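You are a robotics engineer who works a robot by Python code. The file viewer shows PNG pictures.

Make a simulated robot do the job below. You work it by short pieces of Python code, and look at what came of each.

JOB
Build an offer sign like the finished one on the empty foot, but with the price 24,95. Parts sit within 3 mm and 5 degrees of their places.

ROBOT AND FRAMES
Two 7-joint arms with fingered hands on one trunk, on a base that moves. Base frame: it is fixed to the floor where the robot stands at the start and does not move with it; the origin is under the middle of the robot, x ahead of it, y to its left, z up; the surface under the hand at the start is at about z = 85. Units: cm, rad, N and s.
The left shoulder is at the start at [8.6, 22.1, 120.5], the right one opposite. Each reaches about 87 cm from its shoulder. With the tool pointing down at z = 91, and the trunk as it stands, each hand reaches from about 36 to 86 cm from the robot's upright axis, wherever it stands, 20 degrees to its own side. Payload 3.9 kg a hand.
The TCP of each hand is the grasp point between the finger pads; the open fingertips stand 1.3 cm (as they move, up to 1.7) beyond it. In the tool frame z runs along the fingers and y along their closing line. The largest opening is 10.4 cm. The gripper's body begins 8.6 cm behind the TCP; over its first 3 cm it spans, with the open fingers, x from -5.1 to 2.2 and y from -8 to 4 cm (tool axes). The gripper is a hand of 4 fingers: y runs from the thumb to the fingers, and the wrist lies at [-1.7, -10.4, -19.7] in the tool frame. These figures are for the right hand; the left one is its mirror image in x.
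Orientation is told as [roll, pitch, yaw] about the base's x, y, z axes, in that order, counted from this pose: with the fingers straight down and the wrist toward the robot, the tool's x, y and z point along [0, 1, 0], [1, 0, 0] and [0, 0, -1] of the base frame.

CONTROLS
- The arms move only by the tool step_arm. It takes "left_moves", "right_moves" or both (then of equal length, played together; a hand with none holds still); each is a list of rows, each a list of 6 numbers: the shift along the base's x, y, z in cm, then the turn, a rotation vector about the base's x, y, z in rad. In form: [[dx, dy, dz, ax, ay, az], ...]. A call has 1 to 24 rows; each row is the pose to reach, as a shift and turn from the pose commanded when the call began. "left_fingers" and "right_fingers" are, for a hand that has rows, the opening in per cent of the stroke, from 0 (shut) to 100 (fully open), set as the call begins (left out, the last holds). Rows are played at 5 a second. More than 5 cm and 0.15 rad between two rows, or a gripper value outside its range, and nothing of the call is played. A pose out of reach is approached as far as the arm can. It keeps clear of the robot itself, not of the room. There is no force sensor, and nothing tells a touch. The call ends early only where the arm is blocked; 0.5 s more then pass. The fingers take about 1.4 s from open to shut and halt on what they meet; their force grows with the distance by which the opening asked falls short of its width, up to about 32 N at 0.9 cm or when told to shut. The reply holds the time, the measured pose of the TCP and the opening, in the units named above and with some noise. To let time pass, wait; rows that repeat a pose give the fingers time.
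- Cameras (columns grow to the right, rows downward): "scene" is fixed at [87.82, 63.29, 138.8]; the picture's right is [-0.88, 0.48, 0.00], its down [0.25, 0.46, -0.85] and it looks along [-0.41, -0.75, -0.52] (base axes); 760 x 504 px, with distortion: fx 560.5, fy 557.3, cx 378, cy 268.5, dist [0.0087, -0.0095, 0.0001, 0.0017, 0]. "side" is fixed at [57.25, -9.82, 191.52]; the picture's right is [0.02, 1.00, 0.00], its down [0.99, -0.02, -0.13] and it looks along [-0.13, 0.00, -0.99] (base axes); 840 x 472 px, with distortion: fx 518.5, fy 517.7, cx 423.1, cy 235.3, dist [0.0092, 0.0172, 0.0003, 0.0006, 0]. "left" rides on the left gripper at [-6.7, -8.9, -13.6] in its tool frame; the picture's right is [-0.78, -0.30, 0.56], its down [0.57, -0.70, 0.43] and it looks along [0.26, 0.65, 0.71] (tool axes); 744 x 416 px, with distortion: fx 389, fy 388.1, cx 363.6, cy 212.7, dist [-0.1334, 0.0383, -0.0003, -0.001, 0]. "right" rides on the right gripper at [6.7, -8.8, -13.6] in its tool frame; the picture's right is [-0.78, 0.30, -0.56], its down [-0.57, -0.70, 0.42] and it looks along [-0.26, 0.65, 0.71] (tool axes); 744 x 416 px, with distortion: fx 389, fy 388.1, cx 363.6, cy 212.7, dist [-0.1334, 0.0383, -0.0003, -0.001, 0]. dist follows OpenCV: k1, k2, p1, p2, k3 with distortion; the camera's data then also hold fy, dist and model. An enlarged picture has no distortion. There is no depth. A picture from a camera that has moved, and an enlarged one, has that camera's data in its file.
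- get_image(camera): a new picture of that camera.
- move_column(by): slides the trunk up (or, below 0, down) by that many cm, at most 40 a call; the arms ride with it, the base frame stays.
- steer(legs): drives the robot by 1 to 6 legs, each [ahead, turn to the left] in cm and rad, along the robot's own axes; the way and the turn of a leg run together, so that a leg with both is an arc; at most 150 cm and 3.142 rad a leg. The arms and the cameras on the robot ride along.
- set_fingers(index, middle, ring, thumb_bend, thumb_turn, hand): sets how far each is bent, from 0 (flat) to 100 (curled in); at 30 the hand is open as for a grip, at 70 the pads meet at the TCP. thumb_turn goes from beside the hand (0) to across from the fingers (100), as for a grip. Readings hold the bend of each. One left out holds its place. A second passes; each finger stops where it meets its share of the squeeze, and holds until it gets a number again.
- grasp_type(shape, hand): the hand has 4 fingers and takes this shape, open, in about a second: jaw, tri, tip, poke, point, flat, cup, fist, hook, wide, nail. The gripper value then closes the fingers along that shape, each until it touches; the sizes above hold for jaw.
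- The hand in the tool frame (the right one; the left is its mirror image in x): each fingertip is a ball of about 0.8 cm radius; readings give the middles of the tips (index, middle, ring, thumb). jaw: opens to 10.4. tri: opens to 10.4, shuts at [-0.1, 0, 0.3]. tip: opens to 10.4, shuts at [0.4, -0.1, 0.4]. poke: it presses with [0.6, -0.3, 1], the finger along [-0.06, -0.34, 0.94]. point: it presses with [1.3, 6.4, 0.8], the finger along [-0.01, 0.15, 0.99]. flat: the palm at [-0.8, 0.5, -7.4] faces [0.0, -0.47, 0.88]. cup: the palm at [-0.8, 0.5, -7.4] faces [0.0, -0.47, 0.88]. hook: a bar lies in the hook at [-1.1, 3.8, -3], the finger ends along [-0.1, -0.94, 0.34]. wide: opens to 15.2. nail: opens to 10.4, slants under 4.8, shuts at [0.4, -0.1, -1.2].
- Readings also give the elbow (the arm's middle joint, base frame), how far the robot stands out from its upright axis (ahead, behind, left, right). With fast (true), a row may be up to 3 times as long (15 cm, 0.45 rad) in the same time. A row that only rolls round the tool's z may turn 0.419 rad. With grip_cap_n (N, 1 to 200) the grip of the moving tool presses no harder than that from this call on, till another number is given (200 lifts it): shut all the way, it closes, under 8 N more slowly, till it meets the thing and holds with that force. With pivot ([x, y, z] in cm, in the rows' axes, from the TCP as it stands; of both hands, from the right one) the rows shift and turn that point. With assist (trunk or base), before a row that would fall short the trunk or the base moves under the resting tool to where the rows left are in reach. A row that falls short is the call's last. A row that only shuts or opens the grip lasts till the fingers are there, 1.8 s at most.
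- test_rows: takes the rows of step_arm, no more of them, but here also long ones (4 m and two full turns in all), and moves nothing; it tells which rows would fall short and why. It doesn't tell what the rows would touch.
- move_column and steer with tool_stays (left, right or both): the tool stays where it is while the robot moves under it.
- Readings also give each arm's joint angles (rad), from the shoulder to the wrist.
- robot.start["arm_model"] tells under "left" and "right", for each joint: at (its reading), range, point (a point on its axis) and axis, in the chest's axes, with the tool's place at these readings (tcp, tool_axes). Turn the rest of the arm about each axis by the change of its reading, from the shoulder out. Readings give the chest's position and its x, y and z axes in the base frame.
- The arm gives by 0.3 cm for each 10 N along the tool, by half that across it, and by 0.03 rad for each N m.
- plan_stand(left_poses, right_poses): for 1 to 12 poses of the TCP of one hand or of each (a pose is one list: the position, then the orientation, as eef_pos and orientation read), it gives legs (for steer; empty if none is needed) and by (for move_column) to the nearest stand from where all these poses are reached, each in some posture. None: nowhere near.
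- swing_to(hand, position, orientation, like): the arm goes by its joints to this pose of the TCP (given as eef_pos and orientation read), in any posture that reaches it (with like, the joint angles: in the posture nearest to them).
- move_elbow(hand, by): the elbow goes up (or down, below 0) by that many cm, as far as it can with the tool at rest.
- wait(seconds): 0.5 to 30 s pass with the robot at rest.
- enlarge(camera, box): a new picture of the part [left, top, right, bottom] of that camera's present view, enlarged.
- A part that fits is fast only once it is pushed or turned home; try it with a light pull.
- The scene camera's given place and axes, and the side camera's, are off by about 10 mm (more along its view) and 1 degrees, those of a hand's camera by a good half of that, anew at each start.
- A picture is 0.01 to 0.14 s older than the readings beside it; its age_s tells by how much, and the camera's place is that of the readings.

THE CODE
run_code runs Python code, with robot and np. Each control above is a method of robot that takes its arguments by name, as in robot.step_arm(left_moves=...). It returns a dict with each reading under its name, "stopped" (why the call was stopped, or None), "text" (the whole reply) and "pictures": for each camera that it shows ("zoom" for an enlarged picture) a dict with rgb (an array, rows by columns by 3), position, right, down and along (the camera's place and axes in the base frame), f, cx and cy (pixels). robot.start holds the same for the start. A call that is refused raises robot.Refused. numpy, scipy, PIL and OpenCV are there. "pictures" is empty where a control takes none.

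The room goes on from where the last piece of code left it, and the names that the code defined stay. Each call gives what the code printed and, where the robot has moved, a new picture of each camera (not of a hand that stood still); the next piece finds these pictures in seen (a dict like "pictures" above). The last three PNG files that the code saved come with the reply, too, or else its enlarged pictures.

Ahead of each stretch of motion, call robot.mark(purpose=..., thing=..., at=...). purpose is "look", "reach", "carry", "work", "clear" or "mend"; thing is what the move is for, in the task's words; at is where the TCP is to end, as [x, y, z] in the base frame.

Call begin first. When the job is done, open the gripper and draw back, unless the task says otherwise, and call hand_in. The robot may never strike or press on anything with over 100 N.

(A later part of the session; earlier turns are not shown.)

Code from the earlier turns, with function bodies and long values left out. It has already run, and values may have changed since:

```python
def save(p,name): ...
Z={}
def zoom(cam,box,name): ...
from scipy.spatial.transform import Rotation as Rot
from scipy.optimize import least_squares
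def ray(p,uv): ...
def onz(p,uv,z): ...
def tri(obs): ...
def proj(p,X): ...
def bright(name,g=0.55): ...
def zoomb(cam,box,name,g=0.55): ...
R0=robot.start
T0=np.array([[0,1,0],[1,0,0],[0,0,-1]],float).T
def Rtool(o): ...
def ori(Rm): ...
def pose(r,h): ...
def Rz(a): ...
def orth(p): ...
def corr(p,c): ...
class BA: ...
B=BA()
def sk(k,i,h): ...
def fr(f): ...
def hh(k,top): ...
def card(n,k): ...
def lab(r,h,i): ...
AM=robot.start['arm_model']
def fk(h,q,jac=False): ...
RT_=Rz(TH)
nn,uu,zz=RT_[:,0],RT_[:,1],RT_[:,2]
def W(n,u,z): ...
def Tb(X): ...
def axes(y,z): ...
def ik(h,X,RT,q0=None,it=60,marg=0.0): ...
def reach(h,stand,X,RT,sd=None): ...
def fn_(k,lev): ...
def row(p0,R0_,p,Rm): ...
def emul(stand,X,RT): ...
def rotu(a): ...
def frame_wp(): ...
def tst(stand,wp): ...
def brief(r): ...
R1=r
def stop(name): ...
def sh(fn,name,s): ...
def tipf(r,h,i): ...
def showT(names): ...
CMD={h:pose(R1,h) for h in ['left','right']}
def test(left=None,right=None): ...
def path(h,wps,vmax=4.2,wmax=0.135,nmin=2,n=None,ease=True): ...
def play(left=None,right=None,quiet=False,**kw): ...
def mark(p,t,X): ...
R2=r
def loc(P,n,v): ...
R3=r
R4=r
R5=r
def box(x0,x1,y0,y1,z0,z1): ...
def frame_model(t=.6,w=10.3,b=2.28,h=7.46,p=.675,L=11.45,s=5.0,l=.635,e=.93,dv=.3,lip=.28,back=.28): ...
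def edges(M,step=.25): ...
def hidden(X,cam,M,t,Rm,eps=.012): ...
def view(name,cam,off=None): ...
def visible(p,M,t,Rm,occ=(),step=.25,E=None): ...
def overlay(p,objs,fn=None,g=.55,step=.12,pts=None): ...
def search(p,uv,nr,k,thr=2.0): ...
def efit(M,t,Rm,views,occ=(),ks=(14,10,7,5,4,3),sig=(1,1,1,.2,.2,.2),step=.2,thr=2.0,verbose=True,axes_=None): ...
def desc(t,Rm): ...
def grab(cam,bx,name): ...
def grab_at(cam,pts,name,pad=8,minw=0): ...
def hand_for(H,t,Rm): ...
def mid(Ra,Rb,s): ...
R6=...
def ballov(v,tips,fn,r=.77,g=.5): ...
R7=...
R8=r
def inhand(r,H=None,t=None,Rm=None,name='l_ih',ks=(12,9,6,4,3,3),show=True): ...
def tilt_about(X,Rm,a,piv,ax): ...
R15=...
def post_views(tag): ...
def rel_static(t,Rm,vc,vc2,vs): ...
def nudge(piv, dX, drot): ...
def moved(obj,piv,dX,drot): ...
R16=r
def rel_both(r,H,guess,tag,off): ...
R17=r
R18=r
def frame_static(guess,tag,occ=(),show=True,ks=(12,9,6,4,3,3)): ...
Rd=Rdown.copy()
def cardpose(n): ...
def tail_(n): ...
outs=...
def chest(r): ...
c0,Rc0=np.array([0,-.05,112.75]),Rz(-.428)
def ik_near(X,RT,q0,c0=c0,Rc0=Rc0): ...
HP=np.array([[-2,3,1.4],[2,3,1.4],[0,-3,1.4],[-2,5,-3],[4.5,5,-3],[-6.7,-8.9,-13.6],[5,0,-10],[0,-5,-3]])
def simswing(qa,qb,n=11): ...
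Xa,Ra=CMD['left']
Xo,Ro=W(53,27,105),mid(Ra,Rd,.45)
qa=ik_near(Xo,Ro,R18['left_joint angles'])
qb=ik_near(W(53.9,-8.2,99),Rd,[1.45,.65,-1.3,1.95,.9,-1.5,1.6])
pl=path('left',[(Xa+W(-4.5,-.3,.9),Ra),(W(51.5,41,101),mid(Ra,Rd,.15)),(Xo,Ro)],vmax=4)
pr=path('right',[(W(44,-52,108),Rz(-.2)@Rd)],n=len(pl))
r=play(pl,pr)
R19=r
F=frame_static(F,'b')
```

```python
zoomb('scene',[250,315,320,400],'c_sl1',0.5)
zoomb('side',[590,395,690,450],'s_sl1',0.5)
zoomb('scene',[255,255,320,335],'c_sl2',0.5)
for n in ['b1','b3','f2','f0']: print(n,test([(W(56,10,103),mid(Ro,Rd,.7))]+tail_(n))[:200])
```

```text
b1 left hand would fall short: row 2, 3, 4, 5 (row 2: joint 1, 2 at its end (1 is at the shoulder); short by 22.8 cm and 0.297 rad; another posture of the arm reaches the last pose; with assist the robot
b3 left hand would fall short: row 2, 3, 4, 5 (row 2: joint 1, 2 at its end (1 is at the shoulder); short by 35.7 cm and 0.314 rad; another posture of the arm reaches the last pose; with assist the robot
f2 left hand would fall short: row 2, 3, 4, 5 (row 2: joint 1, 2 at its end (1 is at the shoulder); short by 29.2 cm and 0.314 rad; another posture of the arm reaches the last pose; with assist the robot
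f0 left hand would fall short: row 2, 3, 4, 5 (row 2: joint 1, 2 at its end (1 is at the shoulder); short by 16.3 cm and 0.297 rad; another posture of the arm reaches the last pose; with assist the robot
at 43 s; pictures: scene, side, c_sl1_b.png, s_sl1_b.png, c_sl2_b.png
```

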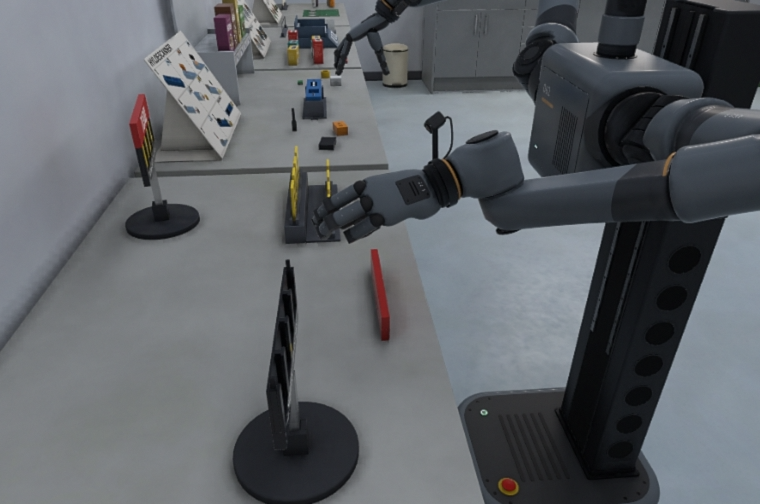

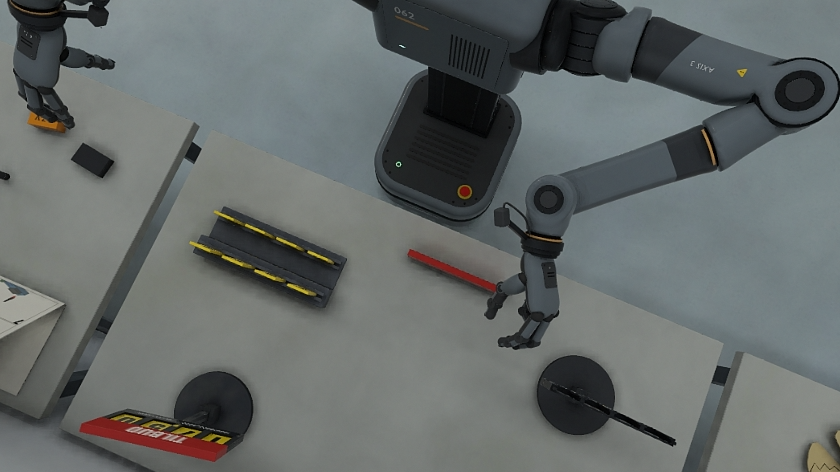

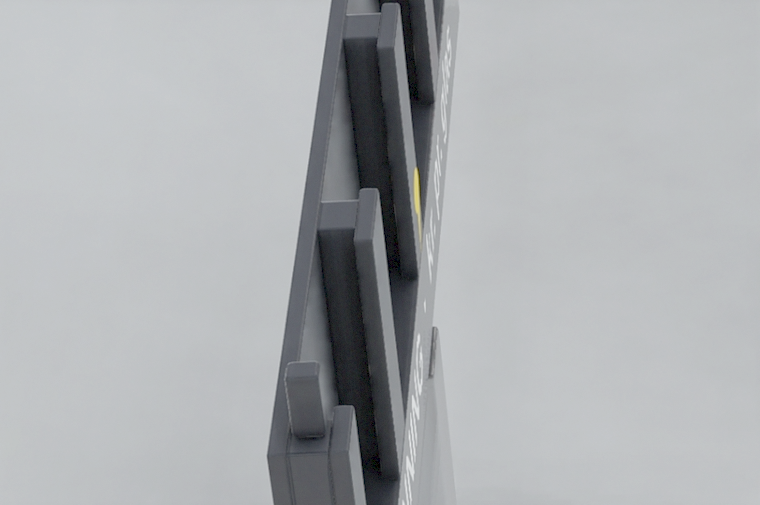

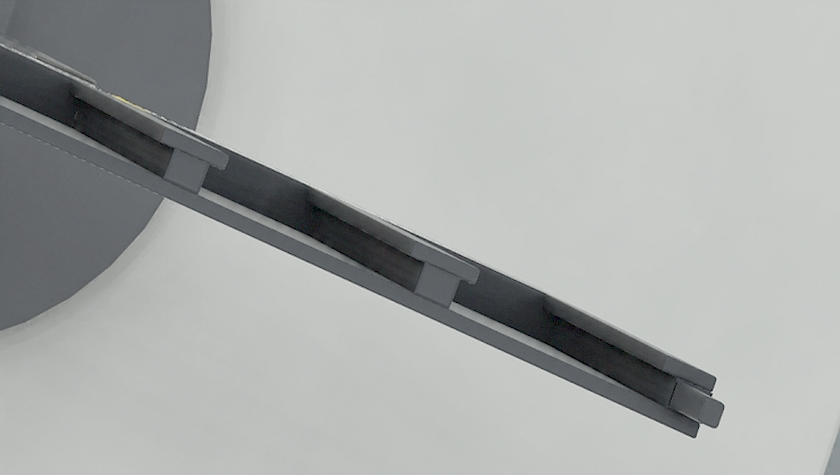

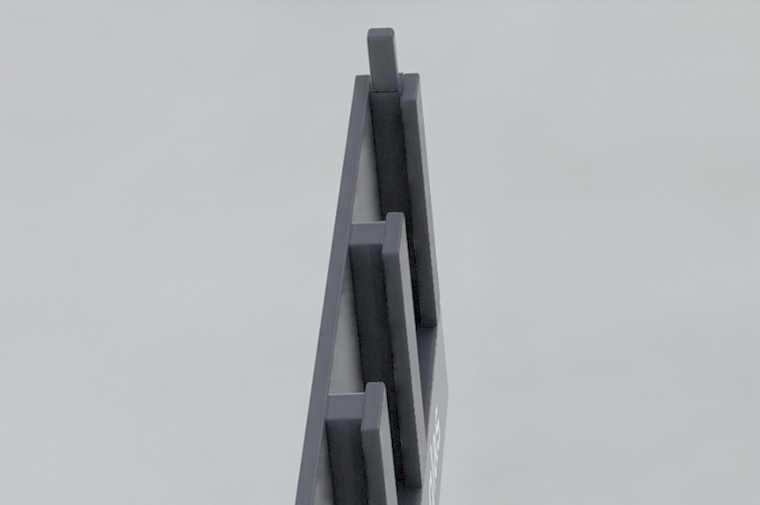

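```python
def frame_model(t=.6,w=10.3,b=2.28,h=7.46,p=.675,L=11.45,s=5.0,l=.635,e=.93,dv=.31,lip=.29,back=.28):
    M=[box(-p,p,-p,p,-L,0),box(-t,t,-w,w,0,b),box(t-back,t,-w,w,b,h)]
    for j in (-1,0,1): M+=[box(-t,-t+lip,j*s-l,j*s+l,b,h),box(-t+lip,t-back,j*s-dv,j*s+dv,b,h)]
    for q in (-1,1):
        M+=[box(-t,-t+lip,*sorted([q*w,q*(w-e)]),b,h),box(-t+lip,t-back,*sorted([q*w,q*(w-2*dv)]),b,h),box(-.24,.24,q*10-.22,q*10+.22,h,h+1.18)]
    return M
FM=frame_model()
qa=np.array(R19['left_joint angles'])
c=cardpose('b1');Xp=W(c[0],c[1],101.5)
qb=ik_near(Xp,Rd,[1.5,.4,-1.3,1.5,1.0,-1.5,1.5]);print(qb);simswing(qa,qb)
```

```text
[ 1.619  0.349 -1.259  1.465  0.989 -1.507  1.452]
0.0 tcp [ 53.047  26.797 104.917] max n 56.6 min z 103.0 elbow [  8.424  49.918 121.125] wrist [ 32.132  25.888 112.659]
0.1 tcp [ 55.193  36.01  106.524] max n 58.5 min z 104.7 elbow [  6.295  50.864 117.512] wrist [ 34.743  31.048 113.964]
0.2 tcp [ 56.515  42.207 105.541] max n 59.6 min z 103.9 elbow [  6.181  51.269 112.85 ] wrist [ 37.128  35.186 114.087]
0.3 tcp [ 58.516  44.171 102.449] max n 61.6 min z 100.4 elbow [  8.296  50.878 108.03 ] wrist [ 40.119  37.359 113.093]
0.4 tcp [61.716 41.352 98.756] max n 65.0 min z 96.3 elbow [ 12.449  49.463 103.968] wrist [ 44.126  36.78  111.712]
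0.5 tcp [65.434 34.091 96.061] max n 69.0 min z 93.3 elbow [ 18.074  46.874 101.437] wrist [ 48.824  33.034 110.932]
0.6 tcp [68.298 23.626 95.225] max n 72.1 min z 92.3 elbow [ 24.332  43.073 100.934] wrist [ 53.234  26.238 111.486]
0.7 tcp [69.112 11.799 96.099] max n 73.6 min z 93.3 elbow [ 30.26   38.159 102.592] wrist [ 56.136  17.069 113.477]
0.8 tcp [67.567  0.562 97.861] max n 72.8 min z 95.3 elbow [ 34.946  32.356 106.167] wrist [ 56.625   6.631 116.343]
0.9 tcp [64.394 -8.569 99.719] max n 69.8 min z 97.6 elbow [ 37.681  25.99  111.097] wrist [ 54.526  -3.819 119.167]
1.0 tcp [ 60.896 -14.882 101.5  ] max n 65.9 min z 100.1 elbow [ 38.08   19.447 116.613] wrist [ 50.457 -13.197 121.155]
at 43 s; pictures: none, as the robot has not moved
```

```python
def swing_clear(qa,qb):
    dm=99;zm=999;um=-99
    for s in np.linspace(0,1,21):
        x,r,J,pts=fk('left',qa+(qb-qa)*s,True);X=Rc0@x+c0;Rm=Rc0@r;P=Tb(X+HP@Rm.T)
        d=np.linalg.norm(np.maximum(0,np.maximum(np.array([58.2,37.6,85])-P,P-np.array([59.6,58.4,106.5]))),axis=1).min()
        dm=min(dm,d);zm=min(zm,P[:,2].min());um=max(um,Tb(X)[1])
    return dm,zm,um
lim=np.array(AM['left']['range'])
for X in [W(56,15,108),W(56,8,106),W(58,0,105),W(60.9,-14.8,103)]:
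    for sd in ([1.0,1.5,-1.0,2.2,.8,-1.4,1.6],[1.6,1.4,-1.6,2.2,1.2,-1.2,1.8],[2.0,1.0,-1.9,2.0,1.5,-1.,1.8],[.8,.9,-.7,2.2,.6,-1.7,1.3]):
        qb=ik_near(X,Rd,sd);print(Tb(X),qb,'margin %.2f'%np.min(np.minimum(qb-lim[:,0],lim[:,1]-qb)),'clear %.1f minz %.1f maxu %.1f'%swing_clear(qa,qb))
```

```text
[ 56.  15. 108.] [ 1.28   1.298 -0.887  2.196  1.219 -1.494  1.184] margin 0.32 clear 0.4 minz 103.0 maxu 34.7
[ 56.  15. 108.] [ 1.798  1.436 -1.474  2.218  1.354 -1.233  1.255] margin 0.30 clear 1.2 minz 102.3 maxu 31.6
[ 56.  15. 108.] [ 2.195  1.418 -1.919  2.218  1.426 -1.065  1.285] margin 0.30 clear 2.1 minz 100.9 maxu 30.4
[ 56.  15. 108.] [ 0.964  0.952 -0.491  2.155  0.962 -1.817  1.031] margin 0.19 clear 0.3 minz 103.0 maxu 39.7
[ 56.   8. 106.] [ 1.331  1.077 -0.97   2.154  1.101 -1.579  1.317] margin 0.36 clear 0.2 minz 101.7 maxu 35.8
[ 56.   8. 106.] [ 1.805  1.229 -1.491  2.179  1.281 -1.275  1.427] margin 0.33 clear 1.4 minz 101.3 maxu 32.4
[ 56.   8. 106.] [ 2.179  1.207 -1.9    2.181  1.386 -1.06   1.477] margin 0.33 clear 2.4 minz 100.2 maxu 30.9
[ 56.   8. 106.] [ 1.054  0.792 -0.652  2.114  0.853 -1.849  1.147] margin 0.16 clear 0.0 minz 100.8 maxu 40.2
[ 58.   0. 105.] [ 1.422  0.804 -1.061  1.959  1.015 -1.622  1.379] margin 0.39 clear 0.0 minz 99.3 maxu 38.8
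[ 58.   0. 105.] [ 1.829  0.947 -1.502  1.989  1.257 -1.309  1.516] margin 0.52 clear 0.0 minz 99.6 maxu 34.9
[ 58.   0. 105.] [ 2.153  0.928 -1.85   1.994  1.411 -1.069  1.574] margin 0.52 clear 1.0 minz 99.0 maxu 33.0
[ 58.   0. 105.] [ 1.19   0.589 -0.8    1.919  0.769 -1.832  1.214] margin 0.18 clear 0.0 minz 98.0 maxu 42.6
[ 60.9 -14.8 103. ] [ 1.587  0.325 -1.178  1.449  0.944 -1.566  1.406] margin 0.44 clear 0.0 minz 93.0 maxu 45.1
[ 60.9 -14.8 103. ] [ 1.878  0.425 -1.517  1.486  1.266 -1.317  1.536] margin 0.69 clear 0.0 minz 93.8 maxu 41.1
[ 60.9 -14.8 103. ] [ 2.104  0.416 -1.772  1.495  1.495 -1.113  1.578] margin 0.79 clear 0.0 minz 93.6 maxu 38.7
[ 60.9 -14.8 103. ] [ 1.425  0.198 -0.97   1.407  0.703 -1.695  1.276] margin 0.31 clear 0.0 minz 91.9 maxu 48.1
at 43 s; pictures: none, as the robot has not moved
```

```python
for X in [W(53,22,106),W(53,16,104),W(52,10,102),W(53,5,101)]:
    for sd in ([1.5,1.7,-1.6,2.3,1.2,-1.2,1.4],[2.1,1.5,-2.0,2.3,1.3,-1.,1.5]):
        qb=ik_near(X,Rd,sd);print(Tb(X),qb,'margin %.2f'%np.min(np.minimum(qb-lim[:,0],lim[:,1]-qb)),'clear %.1f minz %.1f maxu %.1f'%swing_clear(qa,qb))
for X in [W(53,24,105),W(54,20,105)]:
  for s in (.45,.7):
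    for d in (1.8,2.4):
        qb=ik_near(X,mid(Ra,Rd,s),qa+np.array([d,0,-d,0,0,0,0]));print(Tb(X),s,qb,'margin %.2f'%np.min(np.minimum(qb-lim[:,0],lim[:,1]-qb)),'clear %.1f minz %.1f maxu %.1f'%swing_clear(qa,qb))
```

```text
[ 53.  22. 106.] [ 1.683  1.701 -1.439  2.36   1.345 -1.153  1.137] margin 0.15 clear 2.7 minz 101.4 maxu 29.8
[ 53.  22. 106.] [ 2.183  1.688 -1.988  2.356  1.357 -1.052  1.158] margin 0.16 clear 3.1 minz 100.5 maxu 29.1
[ 53.  16. 104.] [ 1.675  1.526 -1.451  2.37   1.241 -1.206  1.326] margin 0.14 clear 3.3 minz 100.9 maxu 29.9
[ 53.  16. 104.] [ 2.157  1.509 -1.98   2.369  1.281 -1.04   1.376] margin 0.14 clear 4.0 minz 99.9 maxu 28.9
[ 52.  10. 102.] [ 1.675  1.343 -1.466  2.373  1.158 -1.277  1.507] margin 0.14 clear 3.7 minz 100.0 maxu 30.4
[ 52.  10. 102.] [ 2.138  1.324 -1.958  2.374  1.224 -1.056  1.587] margin 0.14 clear 4.4 minz 99.1 maxu 29.1
[ 53.   5. 101.] [ 1.688  1.153 -1.479  2.276  1.126 -1.322  1.593] margin 0.24 clear 2.8 minz 99.1 maxu 31.8
[ 53.   5. 101.] [ 2.121  1.133 -1.925  2.281  1.23  -1.061  1.693] margin 0.23 clear 3.6 minz 98.3 maxu 30.1
[ 53.  24. 105.] 0.45 [ 0.92   1.876 -1.233  2.629  0.054 -1.167  2.725] margin -0.12 clear 6.9 minz 102.3 maxu 26.8
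[ 53.  24. 105.] 0.45 [ 1.493  1.884 -1.858  2.63  -0.003 -1.16   2.748] margin -0.12 clear 6.9 minz 101.7 maxu 26.8
[ 53.  24. 105.] 0.7 [ 1.07   1.961 -1.128  2.58   0.653 -0.894  1.985] margin -0.07 clear 6.9 minz 101.4 maxu 26.8
[ 53.  24. 105.] 0.7 [ 1.654  1.955 -1.754  2.585  0.598 -0.909  1.969] margin -0.07 clear 6.3 minz 101.1 maxu 26.8
[ 54.  20. 105.] 0.45 [ 0.97   1.649 -1.227  2.597  0.091 -1.357  2.646] margin -0.08 clear 6.7 minz 103.0 maxu 28.0
[ 54.  20. 105.] 0.45 [ 1.529  1.695 -1.832  2.605  0.071 -1.316  2.77 ] margin -0.09 clear 6.7 minz 102.4 maxu 27.5
[ 54.  20. 105.] 0.7 [ 1.137  1.768 -1.145  2.557  0.64  -1.072  2.004] margin -0.04 clear 6.1 minz 102.5 maxu 27.0
[ 54.  20. 105.] 0.7 [ 1.696  1.795 -1.757  2.563  0.592 -1.018  2.064] margin -0.05 clear 6.2 minz 101.9 maxu 26.8
at 43 s; pictures: none, as the robot has not moved
```

```python
c=cardpose('b1');mark('reach','digit card 9',W(c[0],c[1],c[2]-.55))
X=W(52.6,14,103.5);qb=ik_near(X,Rd,[1.85,1.5,-1.65,2.37,1.25,-1.15,1.35]);print(qb,swing_clear(qa,qb))
r=robot.swing_to(hand='left',position=[float(v) for v in X],orientation=[float(v) for v in ori(Rd)],like=[float(v) for v in qb]);brief(r);R20=r
CMD['left']=(X,Rd)
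for n in ['b1','b3','f2','f0']: print(n,test(tail_(n))[:200])
```

```text
[ 1.854  1.478 -1.646  2.379  1.235 -1.165  1.409] (np.float64(3.7568511389653616), np.float64(100.55013540065185), np.float64(29.516346200251085))
t=47.6 stopped=None
 left table-frame [ 52.613  13.918 103.53 ] ori [-0.003 -0.002 -0.   ] gap 3.51
 right table-frame [ 43.998 -51.85  107.76 ] ori [ 0.001  0.001 -0.197] gap 10.34
 q [1.77, 1.477, -1.555, 2.381, 1.223, -1.194, 1.403] elbow [ 22.88   44.811 125.26 ] chest [0.06, -0.12, 112.7] base [-0.13, 0.03, -0.428]
b1 every row is in reach
b3 left hand would fall short: row 1, 2, 3 (row 1: the arm would meet the robot's body; short by 1.6 cm and 0.0 rad; another posture of the arm reaches the last pose; with assist the robot looks for a pl
f2 every row is in reach
f0 every row is in reach
at 48 s; pictures: scene, left, side
```

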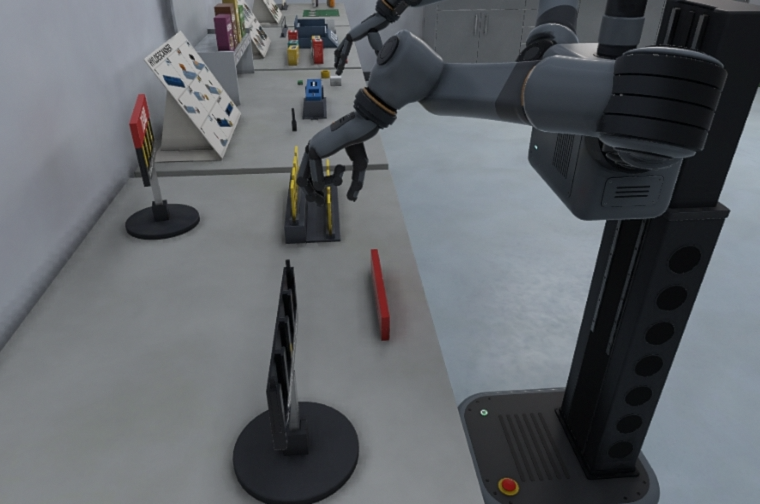

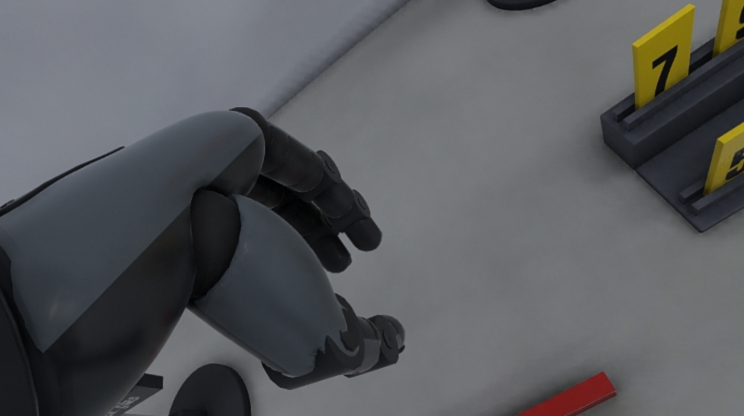

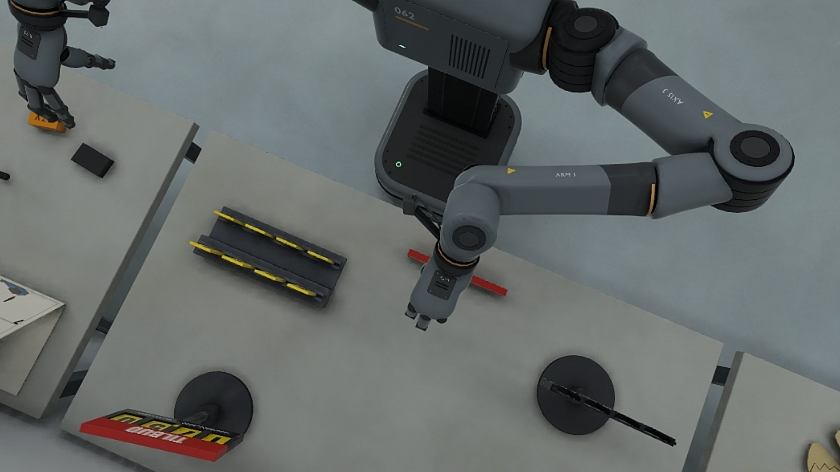

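```python
r=robot.steer(legs=[[0,-0.12]]);brief(r);R21=r
dh=r['robot x, y, heading'][2]+.428;print(dh)
for h in CMD:
    X,Rm=CMD[h];CMD[h]=(Rz(dh)@X,Rz(dh)@Rm)
print(Tb(CMD['left'][0]))
for n in ['b1','b3','f2','f0']: print(n,test(tail_(n))[:200])
c=cardpose('b1')
pa=path('left',[(W(59.5,-8,102.5),Rd),(W(c[0],c[1],c[2]+2.6),Rd)]);print(len(pa),test(pa))
r=play(pa,left_fingers=26);R22=r
```

```text
t=49.1 stopped=None
 left table-frame [ 53.762   7.58  103.45 ] ori [ 0.002 -0.002 -0.121] gap 3.51
 right table-frame [ 37.529 -56.844 107.68 ] ori [ 0.003  0.004 -0.315] gap 10.34
 q [1.768, 1.475, -1.553, 2.381, 1.222, -1.197, 1.403] elbow [ 28.374  42.145 125.24 ] chest [0.01, -0.17, 112.7] base [-0.07, 0.05, -0.551]
-0.12300000000000005
[ 53.92    7.441 103.5  ]
b1 every row is in reach
b3 every row is in reach
f2 every row is in reach
f0 every row is in reach
8 every row is in reach
t=51.2 stopped=None
 left table-frame [ 61.11  -15.019  98.6  ] ori [-0.002 -0.001  0.006] gap 2.6
 right table-frame [ 37.4   -56.825 107.76 ] ori [ 0.001 -0.    -0.317] gap 10.34
 q [1.789, 0.583, -1.583, 1.641, 1.175, -1.309, 1.66] elbow [ 39.538  20.206 122.35 ] chest [0.07, -0.1, 112.72] base [-0.07, 0.05, -0.551]
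 meas-cmd [ 0.214 -0.137  0.05 ] [-0.002 -0.001  0.006] tips [[-0.82, 2.18, 0.37], [1.08, 2.07, 0.4], [2.97, -0.72, -5.36], [-0.1, -2.23, 0.26]] bend [60.0, 59.0, 95.0, 60.0, 100.0]
{"left joints allow a turn about the tool's z of": [2.269, -1.222]}
at 51 s; pictures: scene, right, left, side
```

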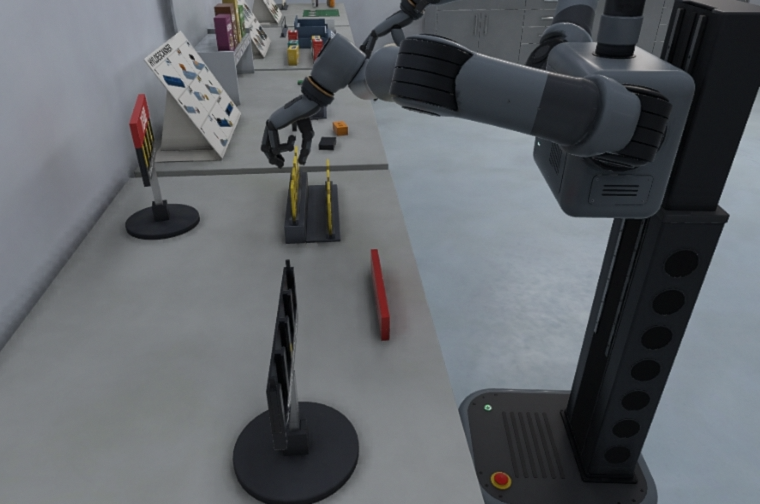

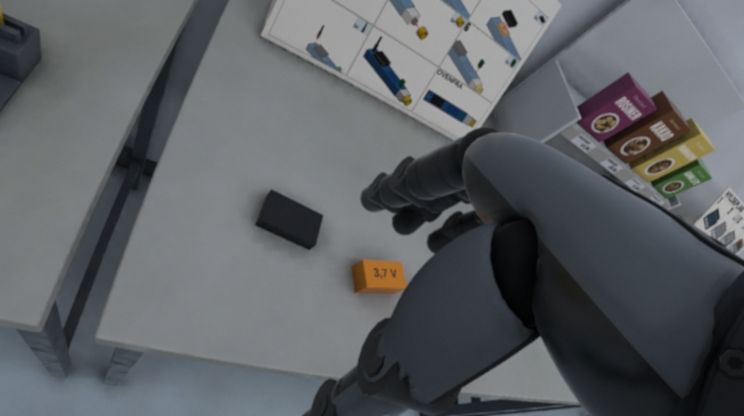

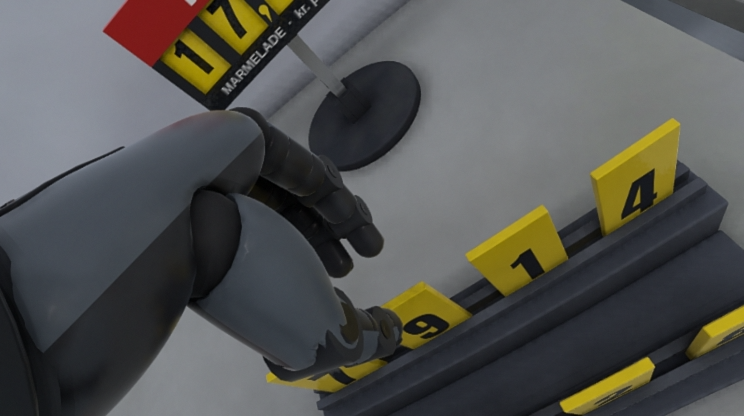

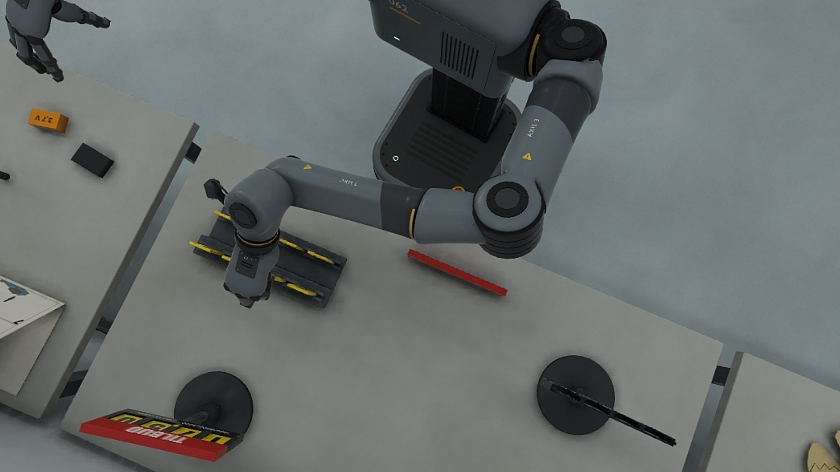

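```python
ms=[];mr=[]
for rr,nm in [(R0,'l_foot'),(R1,'l_fr2'),(R2,'l_fr3'),(R3,'l_g1'),(R4,'l_g2'),(R5,'l_h1'),(R6,'l_tips'),(R7,'l_p2'),(R8,'l_t8'),(R15,'l_soa'),(R16,'l_sob'),(R17,'l_soc')]:
    ph,Rh_=pose(rr,'left');ms.append(Rh_.T@(Z[nm]['position']-ph));mr.append(Rh_.T@orth(Z[nm]))
MT=np.mean(ms,0);MR=Rot.from_matrix(mr).mean().as_matrix();print(MT,np.std(ms,0),(Rot.from_matrix(mr)*Rot.from_matrix(MR).inv()).as_rotvec().std(0))
def handpose(name):
    Rh=orth(Z[name])@MR.T;return Z[name]['position']-Rh@MT,Rh
CW,CT,CH=2.085,.23,7.0
CM=[box(-CT,CT,-CW,CW,-CH,0)]
def cardbox(n,h=4.5):
    c=cardpose(n);return box(c[0]-CT,c[0]+CT,c[1]-CW,c[1]+CW,c[2]-h,c[2])
v=grab('left',[370,105,744,416],'l_c1');ph,Rh_=handpose('l_c1');print('hand by cam',Tb(ph),Rot.from_matrix(RT_.T@Rh_@T0.T).as_rotvec())
c=cardpose('b1');GM=[(lo-c,hi-c) for lo,hi in [cardbox(n) for n in ['b1','b2','b3','f2','f3']]]
t,Rm=efit(GM,W(*c),RT_.copy(),[v],ks=(12,9,6,4,3),sig=(1,1,1,.004,.004,.004));print(Tb(t),c,'card top in hand',Rh_.T@(t-ph));overlay(v,[(GM,t,Rm)])
v=grab('scene',[255,115,335,235],'c_c1');tips=ph+np.array(R22['left_fingertips'])[[0,1,3]]@Rh_.T;ballov(v,tips,'a.png',g=.7)
```

```text
[ -6.777  -8.796 -13.722] [0.103 0.057 0.131] [0.002 0.001 0.001]
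hand by cam [ 61.049 -14.801  98.69 ] [-0.001 -0.003  0.007]
fit n [483] med px [0.31] step [-0.119  0.139  0.011 -0.002  0.002  0.003] sd [0.022 0.014 0.045 0.003 0.003 0.002]
[ 60.777 -14.743  95.961] [ 60.896 -14.882  95.95 ] card top in hand [ 0.063 -0.281  2.728]
at 51 s; pictures: l_c1_o.png, a.png
```

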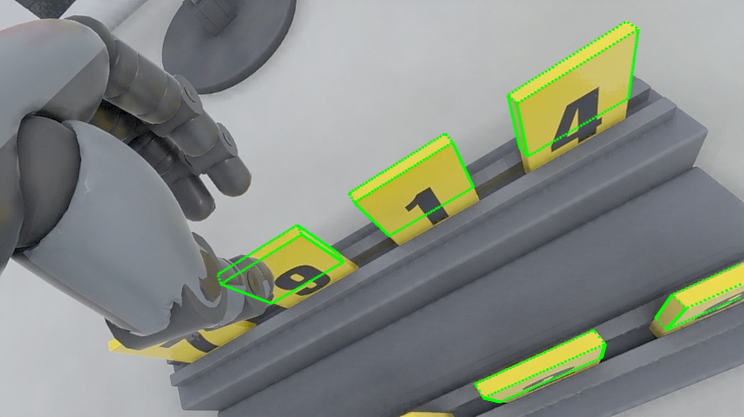

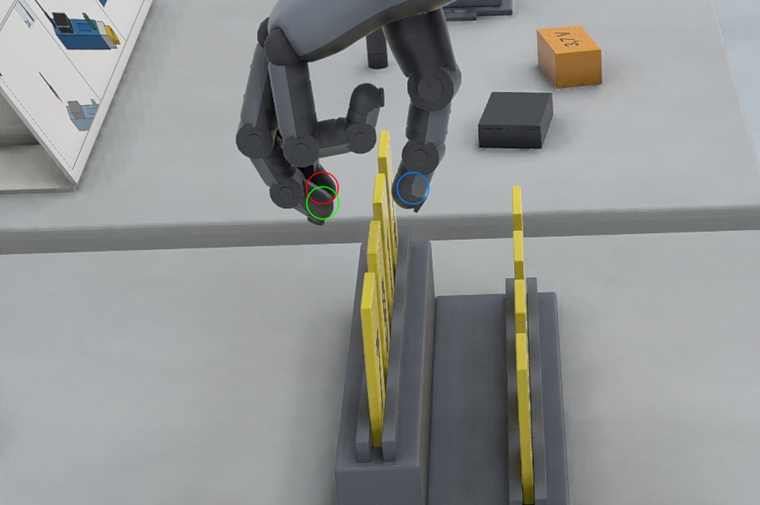

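```python
Xa,Ra=CMD['left'];Rn=Rz(-.004)@Ra;Xg=Xa+W(-.28,-.04,-3.33)
r=play(path('left',[(Xg+zz*1.6,Rn),(Xg,Rn)],vmax=1.5),quiet=True)
r=play([CMD['left']],left_fingers=0,grip_cap_n=9);R23=r
v=grab('left',[230,200,520,416],'l_c2');ph,Rh_=handpose('l_c2');print('hand by cam',Tb(ph))
c=cardpose('b1');t,Rm=efit(CM,W(*c)+W(-.12,.14,0),RT_.copy(),[v],ks=(12,9,6,4,3),sig=(.3,.3,.3,.02,.03,.03),step=.08);print(desc(t,Rm),'card top in hand',Rh_.T@(t-ph));overlay(v,[(CM,t,Rm)])
v=grab('scene',[255,115,335,235],'c_c2');save(v,'a.png')
```

```text
{"left joints allow a turn about the tool's z of": [2.269, -1.396]}
t=54.8 stopped=None
 left table-frame [ 60.792 -14.581  95.44 ] ori [-0.003 -0.003 -0.004] gap 0.08
 right table-frame [ 37.404 -56.834 107.75 ] ori [ 0.001 -0.    -0.317] gap 10.34
 q [1.752, 0.578, -1.632, 1.667, 1.121, -1.269, 1.709] elbow [ 40.14   20.137 121.36 ] chest [-0.04, 0.02, 112.88] base [-0.07, 0.05, -0.551]
 meas-cmd [0.176 0.341 0.22 ] [-0.003 -0.003 -0.   ] tips [[-0.72, 0.61, 0.41], [1.08, 0.6, 0.37], [2.97, -0.74, -5.75], [0.09, -1.11, 0.28]] bend [70.0, 70.0, 98.0, 68.0, 100.0]
{"left joints allow a turn about the tool's z of": [2.269, -1.396]}
hand by cam [ 60.808 -14.672  95.293]
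fit n [320] med px [0.63] step [-0.306 -0.132  0.165 -0.031 -0.007  0.002] sd [0.086 0.048 0.135 0.005 0.005 0.009]
[ 60.47  -14.873  96.114] rot [-0.031 -0.007  0.002] card top in hand [-0.203 -0.336 -0.822]
at 55 s; pictures: scene, left, side, l_c2_o.png, a.png
```

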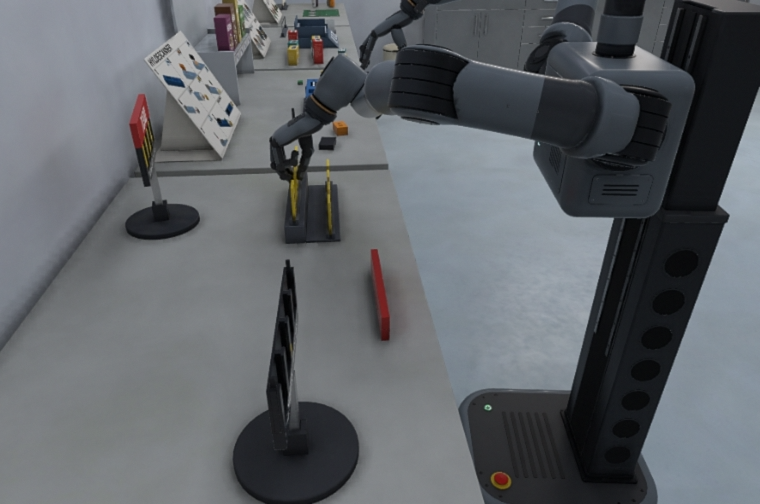

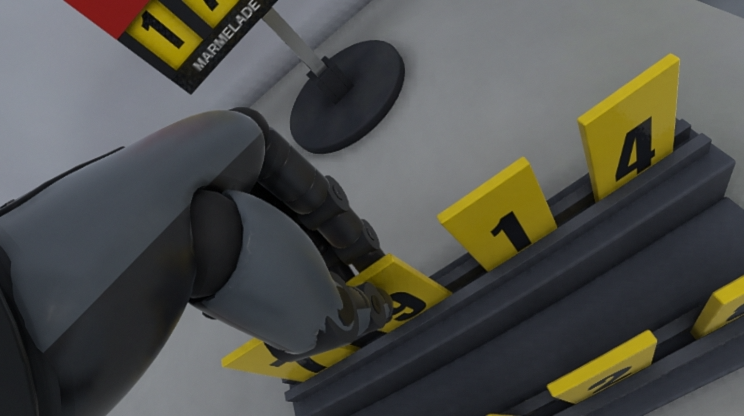

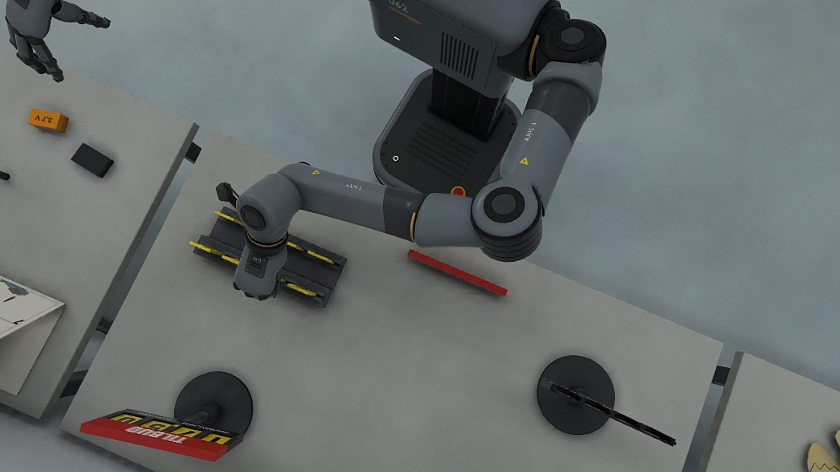

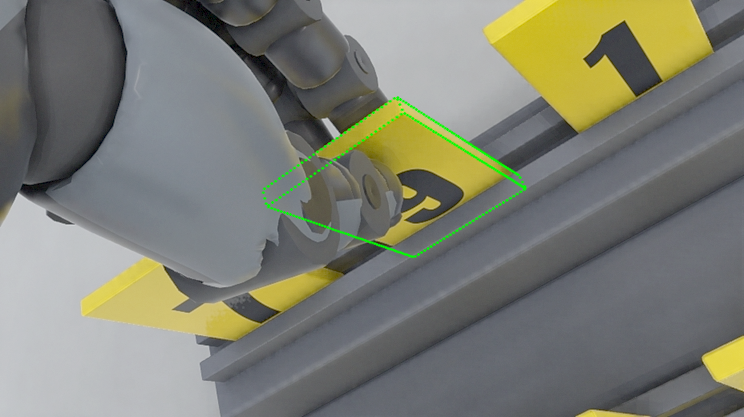

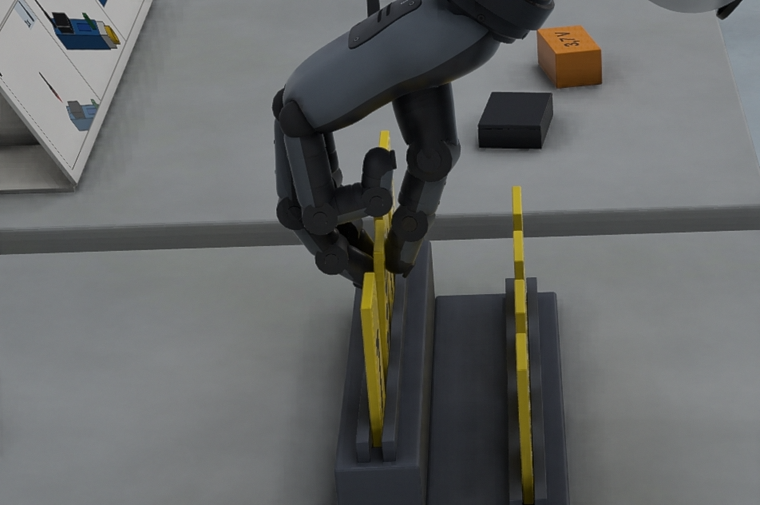

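```python
SL={1:7.5,2:2.5,3:-2.5,4:-7.5}
def slot(F,k): return F[0]+F[1]@np.array([0,SL[k],7.46])
s3=slot(F,3);mark('carry','digit card 9',s3+zz*1.5)
Xa,Ra=CMD['left'];Rn=Rz(-.02)@Rd
Xe=s3+zz*(6.4+1.1)+W(.1,0,0)
wp=[(Xa+zz*3,Ra),(Xa+W(2.2,2,8.5),Ra),(W(62,12,111),Rn),(W(59.3,36,114.3),Rn),(Xe,Rn)]
pa=path('left',wp,vmax=4.4);pa=[(Xa+zz*.8,Ra)]+pa;print(len(pa),test(pa));print(np.array([Tb(p[0]) for p in pa]))
r=play(pa);R24=r
```

```text
19 every row is in reach
[[ 60.616 -14.922  96.02 ]
 [ 60.616 -14.922  97.539]
 [ 61.771 -14.223 101.436]
 [ 62.809 -11.909 104.618]
 [ 62.738  -8.174 106.548]
 [ 62.628  -4.158 107.822]
 [ 62.497  -0.057 108.79 ]
 [ 62.347   4.079 109.595]
 [ 62.177   8.228 110.327]
 [ 61.98   12.374 111.07 ]
 [ 61.637  16.501 111.861]
 [ 61.136  20.616 112.633]
 [ 60.562  24.735 113.325]
 [ 59.997  28.877 113.877]
 [ 59.525  33.052 114.222]
 [ 59.23   37.255 114.259]
 [ 59.032  41.419 113.645]
 [ 58.934  44.287 112.957]
 [ 58.903  45.51  112.636]]
t=59.2 stopped=None
 left table-frame [ 58.721  45.475 112.65 ] ori [ 0.002 -0.002 -0.014] gap 0.0
 right table-frame [ 37.387 -56.82  107.76 ] ori [ 0.001 -0.    -0.317] gap 10.34
 q [1.653, 2.002, -1.421, 1.789, 1.74, -1.138, 0.288] elbow [ 13.822  47.646 123.77 ] chest [0.09, 0.03, 112.69] base [-0.07, 0.05, -0.551]
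 meas-cmd [-0.183 -0.035  0.014] [ 0.002 -0.002  0.006] tips [[-0.71, 0.68, 0.4], [1.12, 0.52, 0.45], [2.96, -0.35, -6.39], [-0.12, -0.96, 0.31]] bend [70.0, 70.0, 100.0, 68.0, 100.0]
{"left joints allow a turn about the tool's z of": [1.571, -2.443]}
at 59 s; pictures: scene, left, side
```

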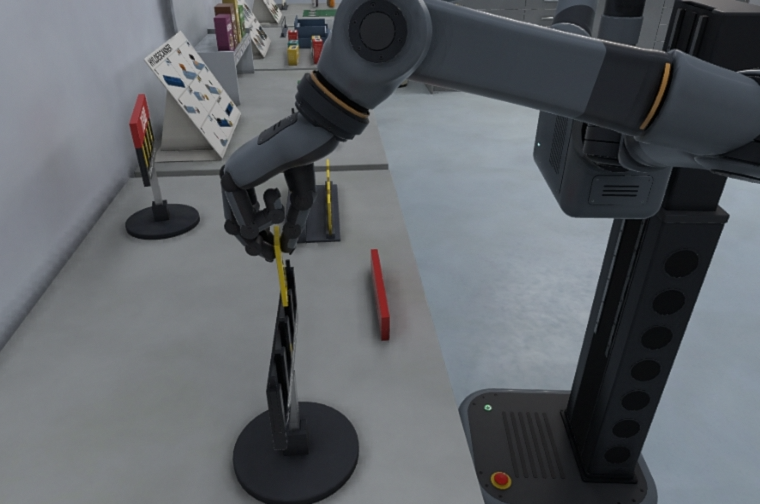

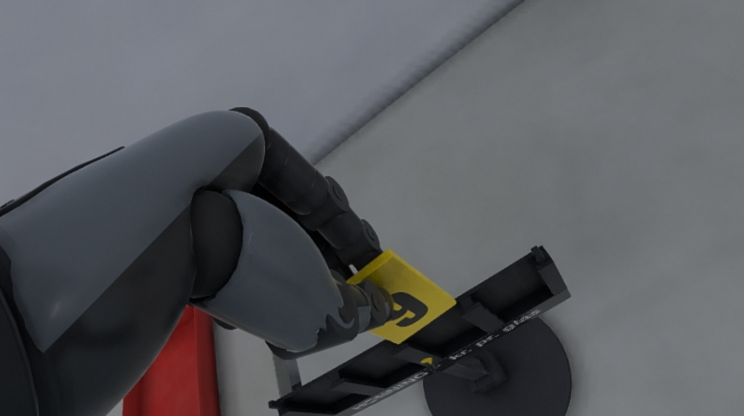

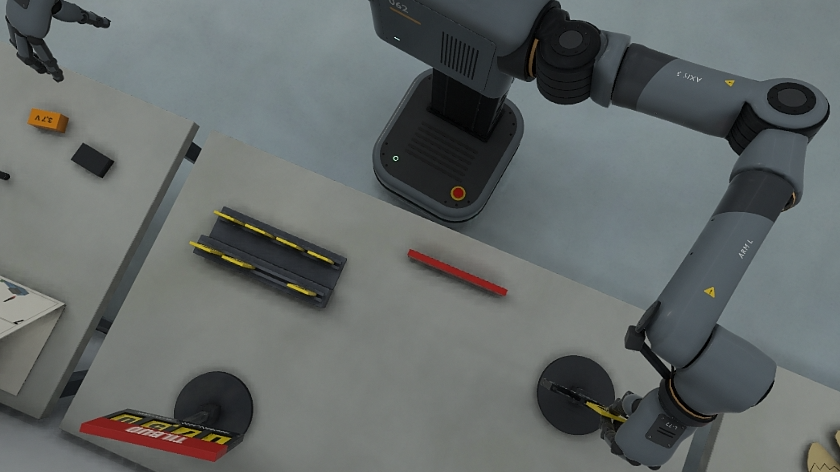

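```python
def realign(v,ref,fit):
    # move the view so that the object fitted in it (fit) falls on ref
    D=ref[1]@fit[1].T;q=dict(v);q['position']=ref[0]+D@(v['position']-fit[0])
    for k in ('right','down','along'): q[k]=D@v[k]
    return q
def rawmask(v,polys,cam='left'):
    base=corr(robot.get_image(camera=cam)['pictures'][cam],B.P[cam]);out=[]
    for poly in polys:
        X=np.array([(lambda o,d:o+20*d)(*ray(base,uv)) for uv in poly]);out.append([tuple(p) for p in proj(v,X)])
    v['mask']=out
HANDPOLY=[(20,200),(240,100),(345,175),(384,245),(352,275),(392,290),(396,318),(350,347),(290,362),(190,320),(60,410),(20,400)]
PLACED=[]
def cardfit(k,guess,tag,Fg,show=True,ks=(22,16,12,8,6,4,3),refit=True):
    s=slot(Fg,k);occ=[(CM,)+c for c in PLACED]
    pts=np.array([guess[0]+guess[1]@np.array(p) for p in [(0,CW,0),(0,-CW,0),(0,CW,-CH),(0,-CW,-CH)]]+[s+uu*3.2,s-uu*3.2,s+uu*3-zz*1.5])
    vc=grab_at('scene',pts,'c_k'+tag,7);vs=grab_at('side',pts,'s_k'+tag,6)
    fp=np.array([Fg[0]+Fg[1]@np.array(p) for p in [(0,10.3,4),(0,-10.3,4),(0,10.3,9),(0,-10.3,9)]])
    vc2=grab_at('scene',fp,'c_kf'+tag,6)
    vl=grab('left',[320,225,520,375],'l_k'+tag);vl2=grab('left',[255,130,744,416],'l_kf'+tag)
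    rawmask(vl,[HANDPOLY]);rawmask(vl2,[HANDPOLY])
    held=[(CM,)+tuple(guess)]
    Fn=efit(FM,*Fg,[vc,vc2,vs],occ=occ+held,ks=(8,6,4,3,3),sig=(.3,.05,.03,.003,.02,.03)) if refit else Fg
    Fh=efit(FM,*Fn,[vl,vl2],occ=occ+held,ks=(16,12,8,6,4,3,3),sig=(.5,.5,.5,.006,.006,.006),thr=1.5)
    vl=realign(vl,Fn,Fh)
    Cn=efit(CM,*guess,[vl,vc,vs],occ=occ+[(FM,)+tuple(Fn)],ks=ks,step=.06,thr=5,sig=(.6,.6,.6,.08,.08,.08))
    s=slot(Fn,k);bot=Cn[0]-CH*Cn[1][:,2]
    print('frame',desc(*Fn));print('card',desc(*Cn));rel=Fn[1].T@(bot-s);rr=Rot.from_matrix(Fn[1].T@Cn[1]).as_rotvec()
    print('BOTTOM-slot',rel,'rot rel',rr)
    if show:
        for v in (vl,vc,vs): overlay(v,[(CM,)+Cn,(FM,)+tuple(Fn)]+occ,step=.1)
    return Fn,Cn,rel,rr
v=grab('left',[320,225,520,375],'tmp');ph,Rh_=handpose('tmp')
g=(ph+Rh_@np.array([-.05,-.15,-.65]),Rot.from_rotvec(uu*0.0).as_matrix()@Rh_@T0.T)
F,Cn,rel,rr=cardfit(3,g,'a',F)
```

```text
fit n [372, 832, 304] med px [0.35, 0.31, 0.68] step [-0.034 -0.033 -0.025  0.     0.006  0.   ] sd [0.004 0.024 0.018 0.002 0.001 0.   ]
fit n [544, 957] med px [0.4, 0.36] step [-0.008  0.117 -0.182 -0.001  0.     0.003] sd [0.011 0.012 0.029 0.002 0.001 0.001]
fit n [384, 538, 400] med px [1.33, 0.6, 0.62] step [ 0.044 -0.236  0.109  0.003  0.031  0.086] sd [0.003 0.009 0.015 0.002 0.001 0.001]
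frame [58.913 47.967 97.649] rot [-0.001 -0.007 -0.02 ]
card [ 58.778  45.31  113.453] rot [0.003 0.029 0.074]
BOTTOM-slot [-0.223 -0.158  1.347] rot rel [0.004 0.035 0.093]
at 59 s; pictures: l_ka_o.png, c_ka_o.png, s_ka_o.png
```

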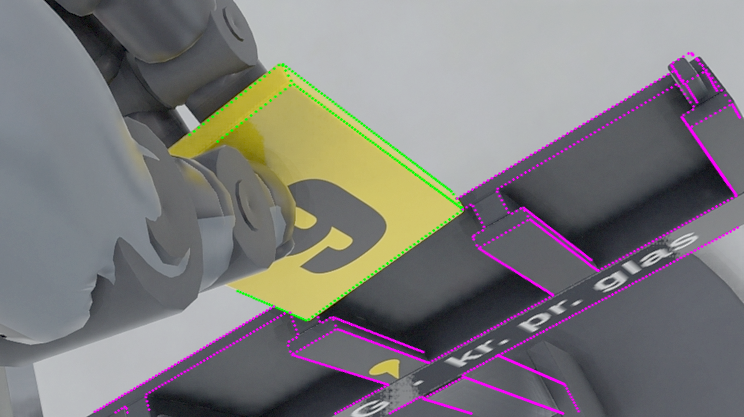

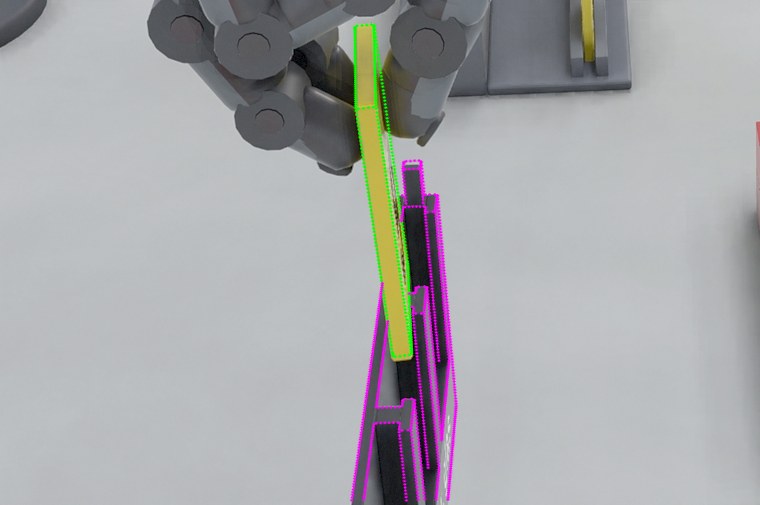

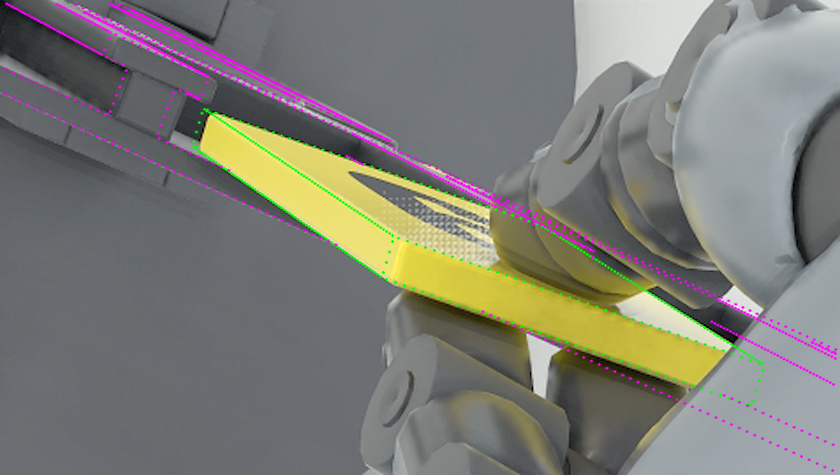

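```python
def efit_s(M,t,Rm,views,occ=(),ks=(8,6,4,3),sig=(1,1,1,.1,.1,.1,.1,.03,.03),step=.06,thr=5):
    E=edges(M,step);t0,R0_=t.copy(),Rm.copy();x=np.zeros(9);sig=np.array(sig,float)
    ps=lambda x:(t0+RT_@x[:3],Rot.from_rotvec(RT_@x[3:6]).as_matrix()@R0_)
    for k in ks:
        t,Rm=ps(x);dat=[];S=1+x[6:]
        for p in views:
            P,D=visible(p,M,t,Rm,occ,E=E)
            uv=proj(p,(P*S)@Rm.T+t);tg=proj(p,(P*S+.05*D)@Rm.T+t)-uv;tg/=np.linalg.norm(tg,axis=1)[:,None]+1e-9;nr=np.stack([tg[:,1],-tg[:,0]],1)
            d,ok,g=search(p,uv,nr,k,thr);dat.append((p,P[ok],(uv+d[:,None]*nr)[ok],nr[ok],np.minimum(1,np.sqrt(g[ok]/8))))
        def f(x):
            t,Rm=ps(x);return np.concatenate([((proj(p,(P*(1+x[6:]))@Rm.T+t)-q)*nr).sum(1)*w for p,P,q,nr,w in dat])
        s=max(1,k/2)
        def ff(x):
            e=f(x);return np.r_[np.sign(e)*s*np.sqrt(np.log1p((e/s)**2)),3*x/sig]
        x=least_squares(ff,x).x
    return ps(x)+(1+x[6:],np.median(np.abs(f(x))))
vl=view('l_ka','left');vl2=view('l_kfa','left');rawmask(vl,[HANDPOLY]);rawmask(vl2,[HANDPOLY])
Fh=efit(FM,*F,[vl,vl2],occ=[(CM,)+Cn],ks=(16,12,8,6,4,3,3),sig=(.5,.5,.5,.006,.006,.006),thr=1.5);vl=realign(vl,F,Fh)
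vc,vs=view('c_ka','scene'),view('s_ka','side');vs['mask']=[[(490,170),(840,100),(840,475),(690,400),(730,340),(600,310),(490,265)]]
t,Rm,S,m=efit_s(CM,*Cn,[vl,vc,vs],occ=[(FM,)+F],ks=(12,10,8,6,6,4));print(desc(t,Rm),S*[CT,CW,CH],m)
CM2=[(CM[0][0]*S,CM[0][1]*S)];bot=t-CH*S[2]*Rm[:,2];print(F[1].T@(bot-slot(F,3)))
for v in (vl,vc,vs): overlay(v,[(CM2,t,Rm),(FM,)+F],step=.1)
```

```text
fit n [542, 955] med px [0.4, 0.36] step [-0.008  0.117 -0.182 -0.001  0.     0.003] sd [0.011 0.012 0.029 0.002 0.001 0.001]
[ 58.774  45.296 113.499] rot [0.005 0.026 0.067] [0.244 2.077 7.116] 0.5768020956373787
[-0.215 -0.152  1.276]
at 59 s; pictures: l_ka_o.png, c_ka_o.png, s_ka_o.png
```

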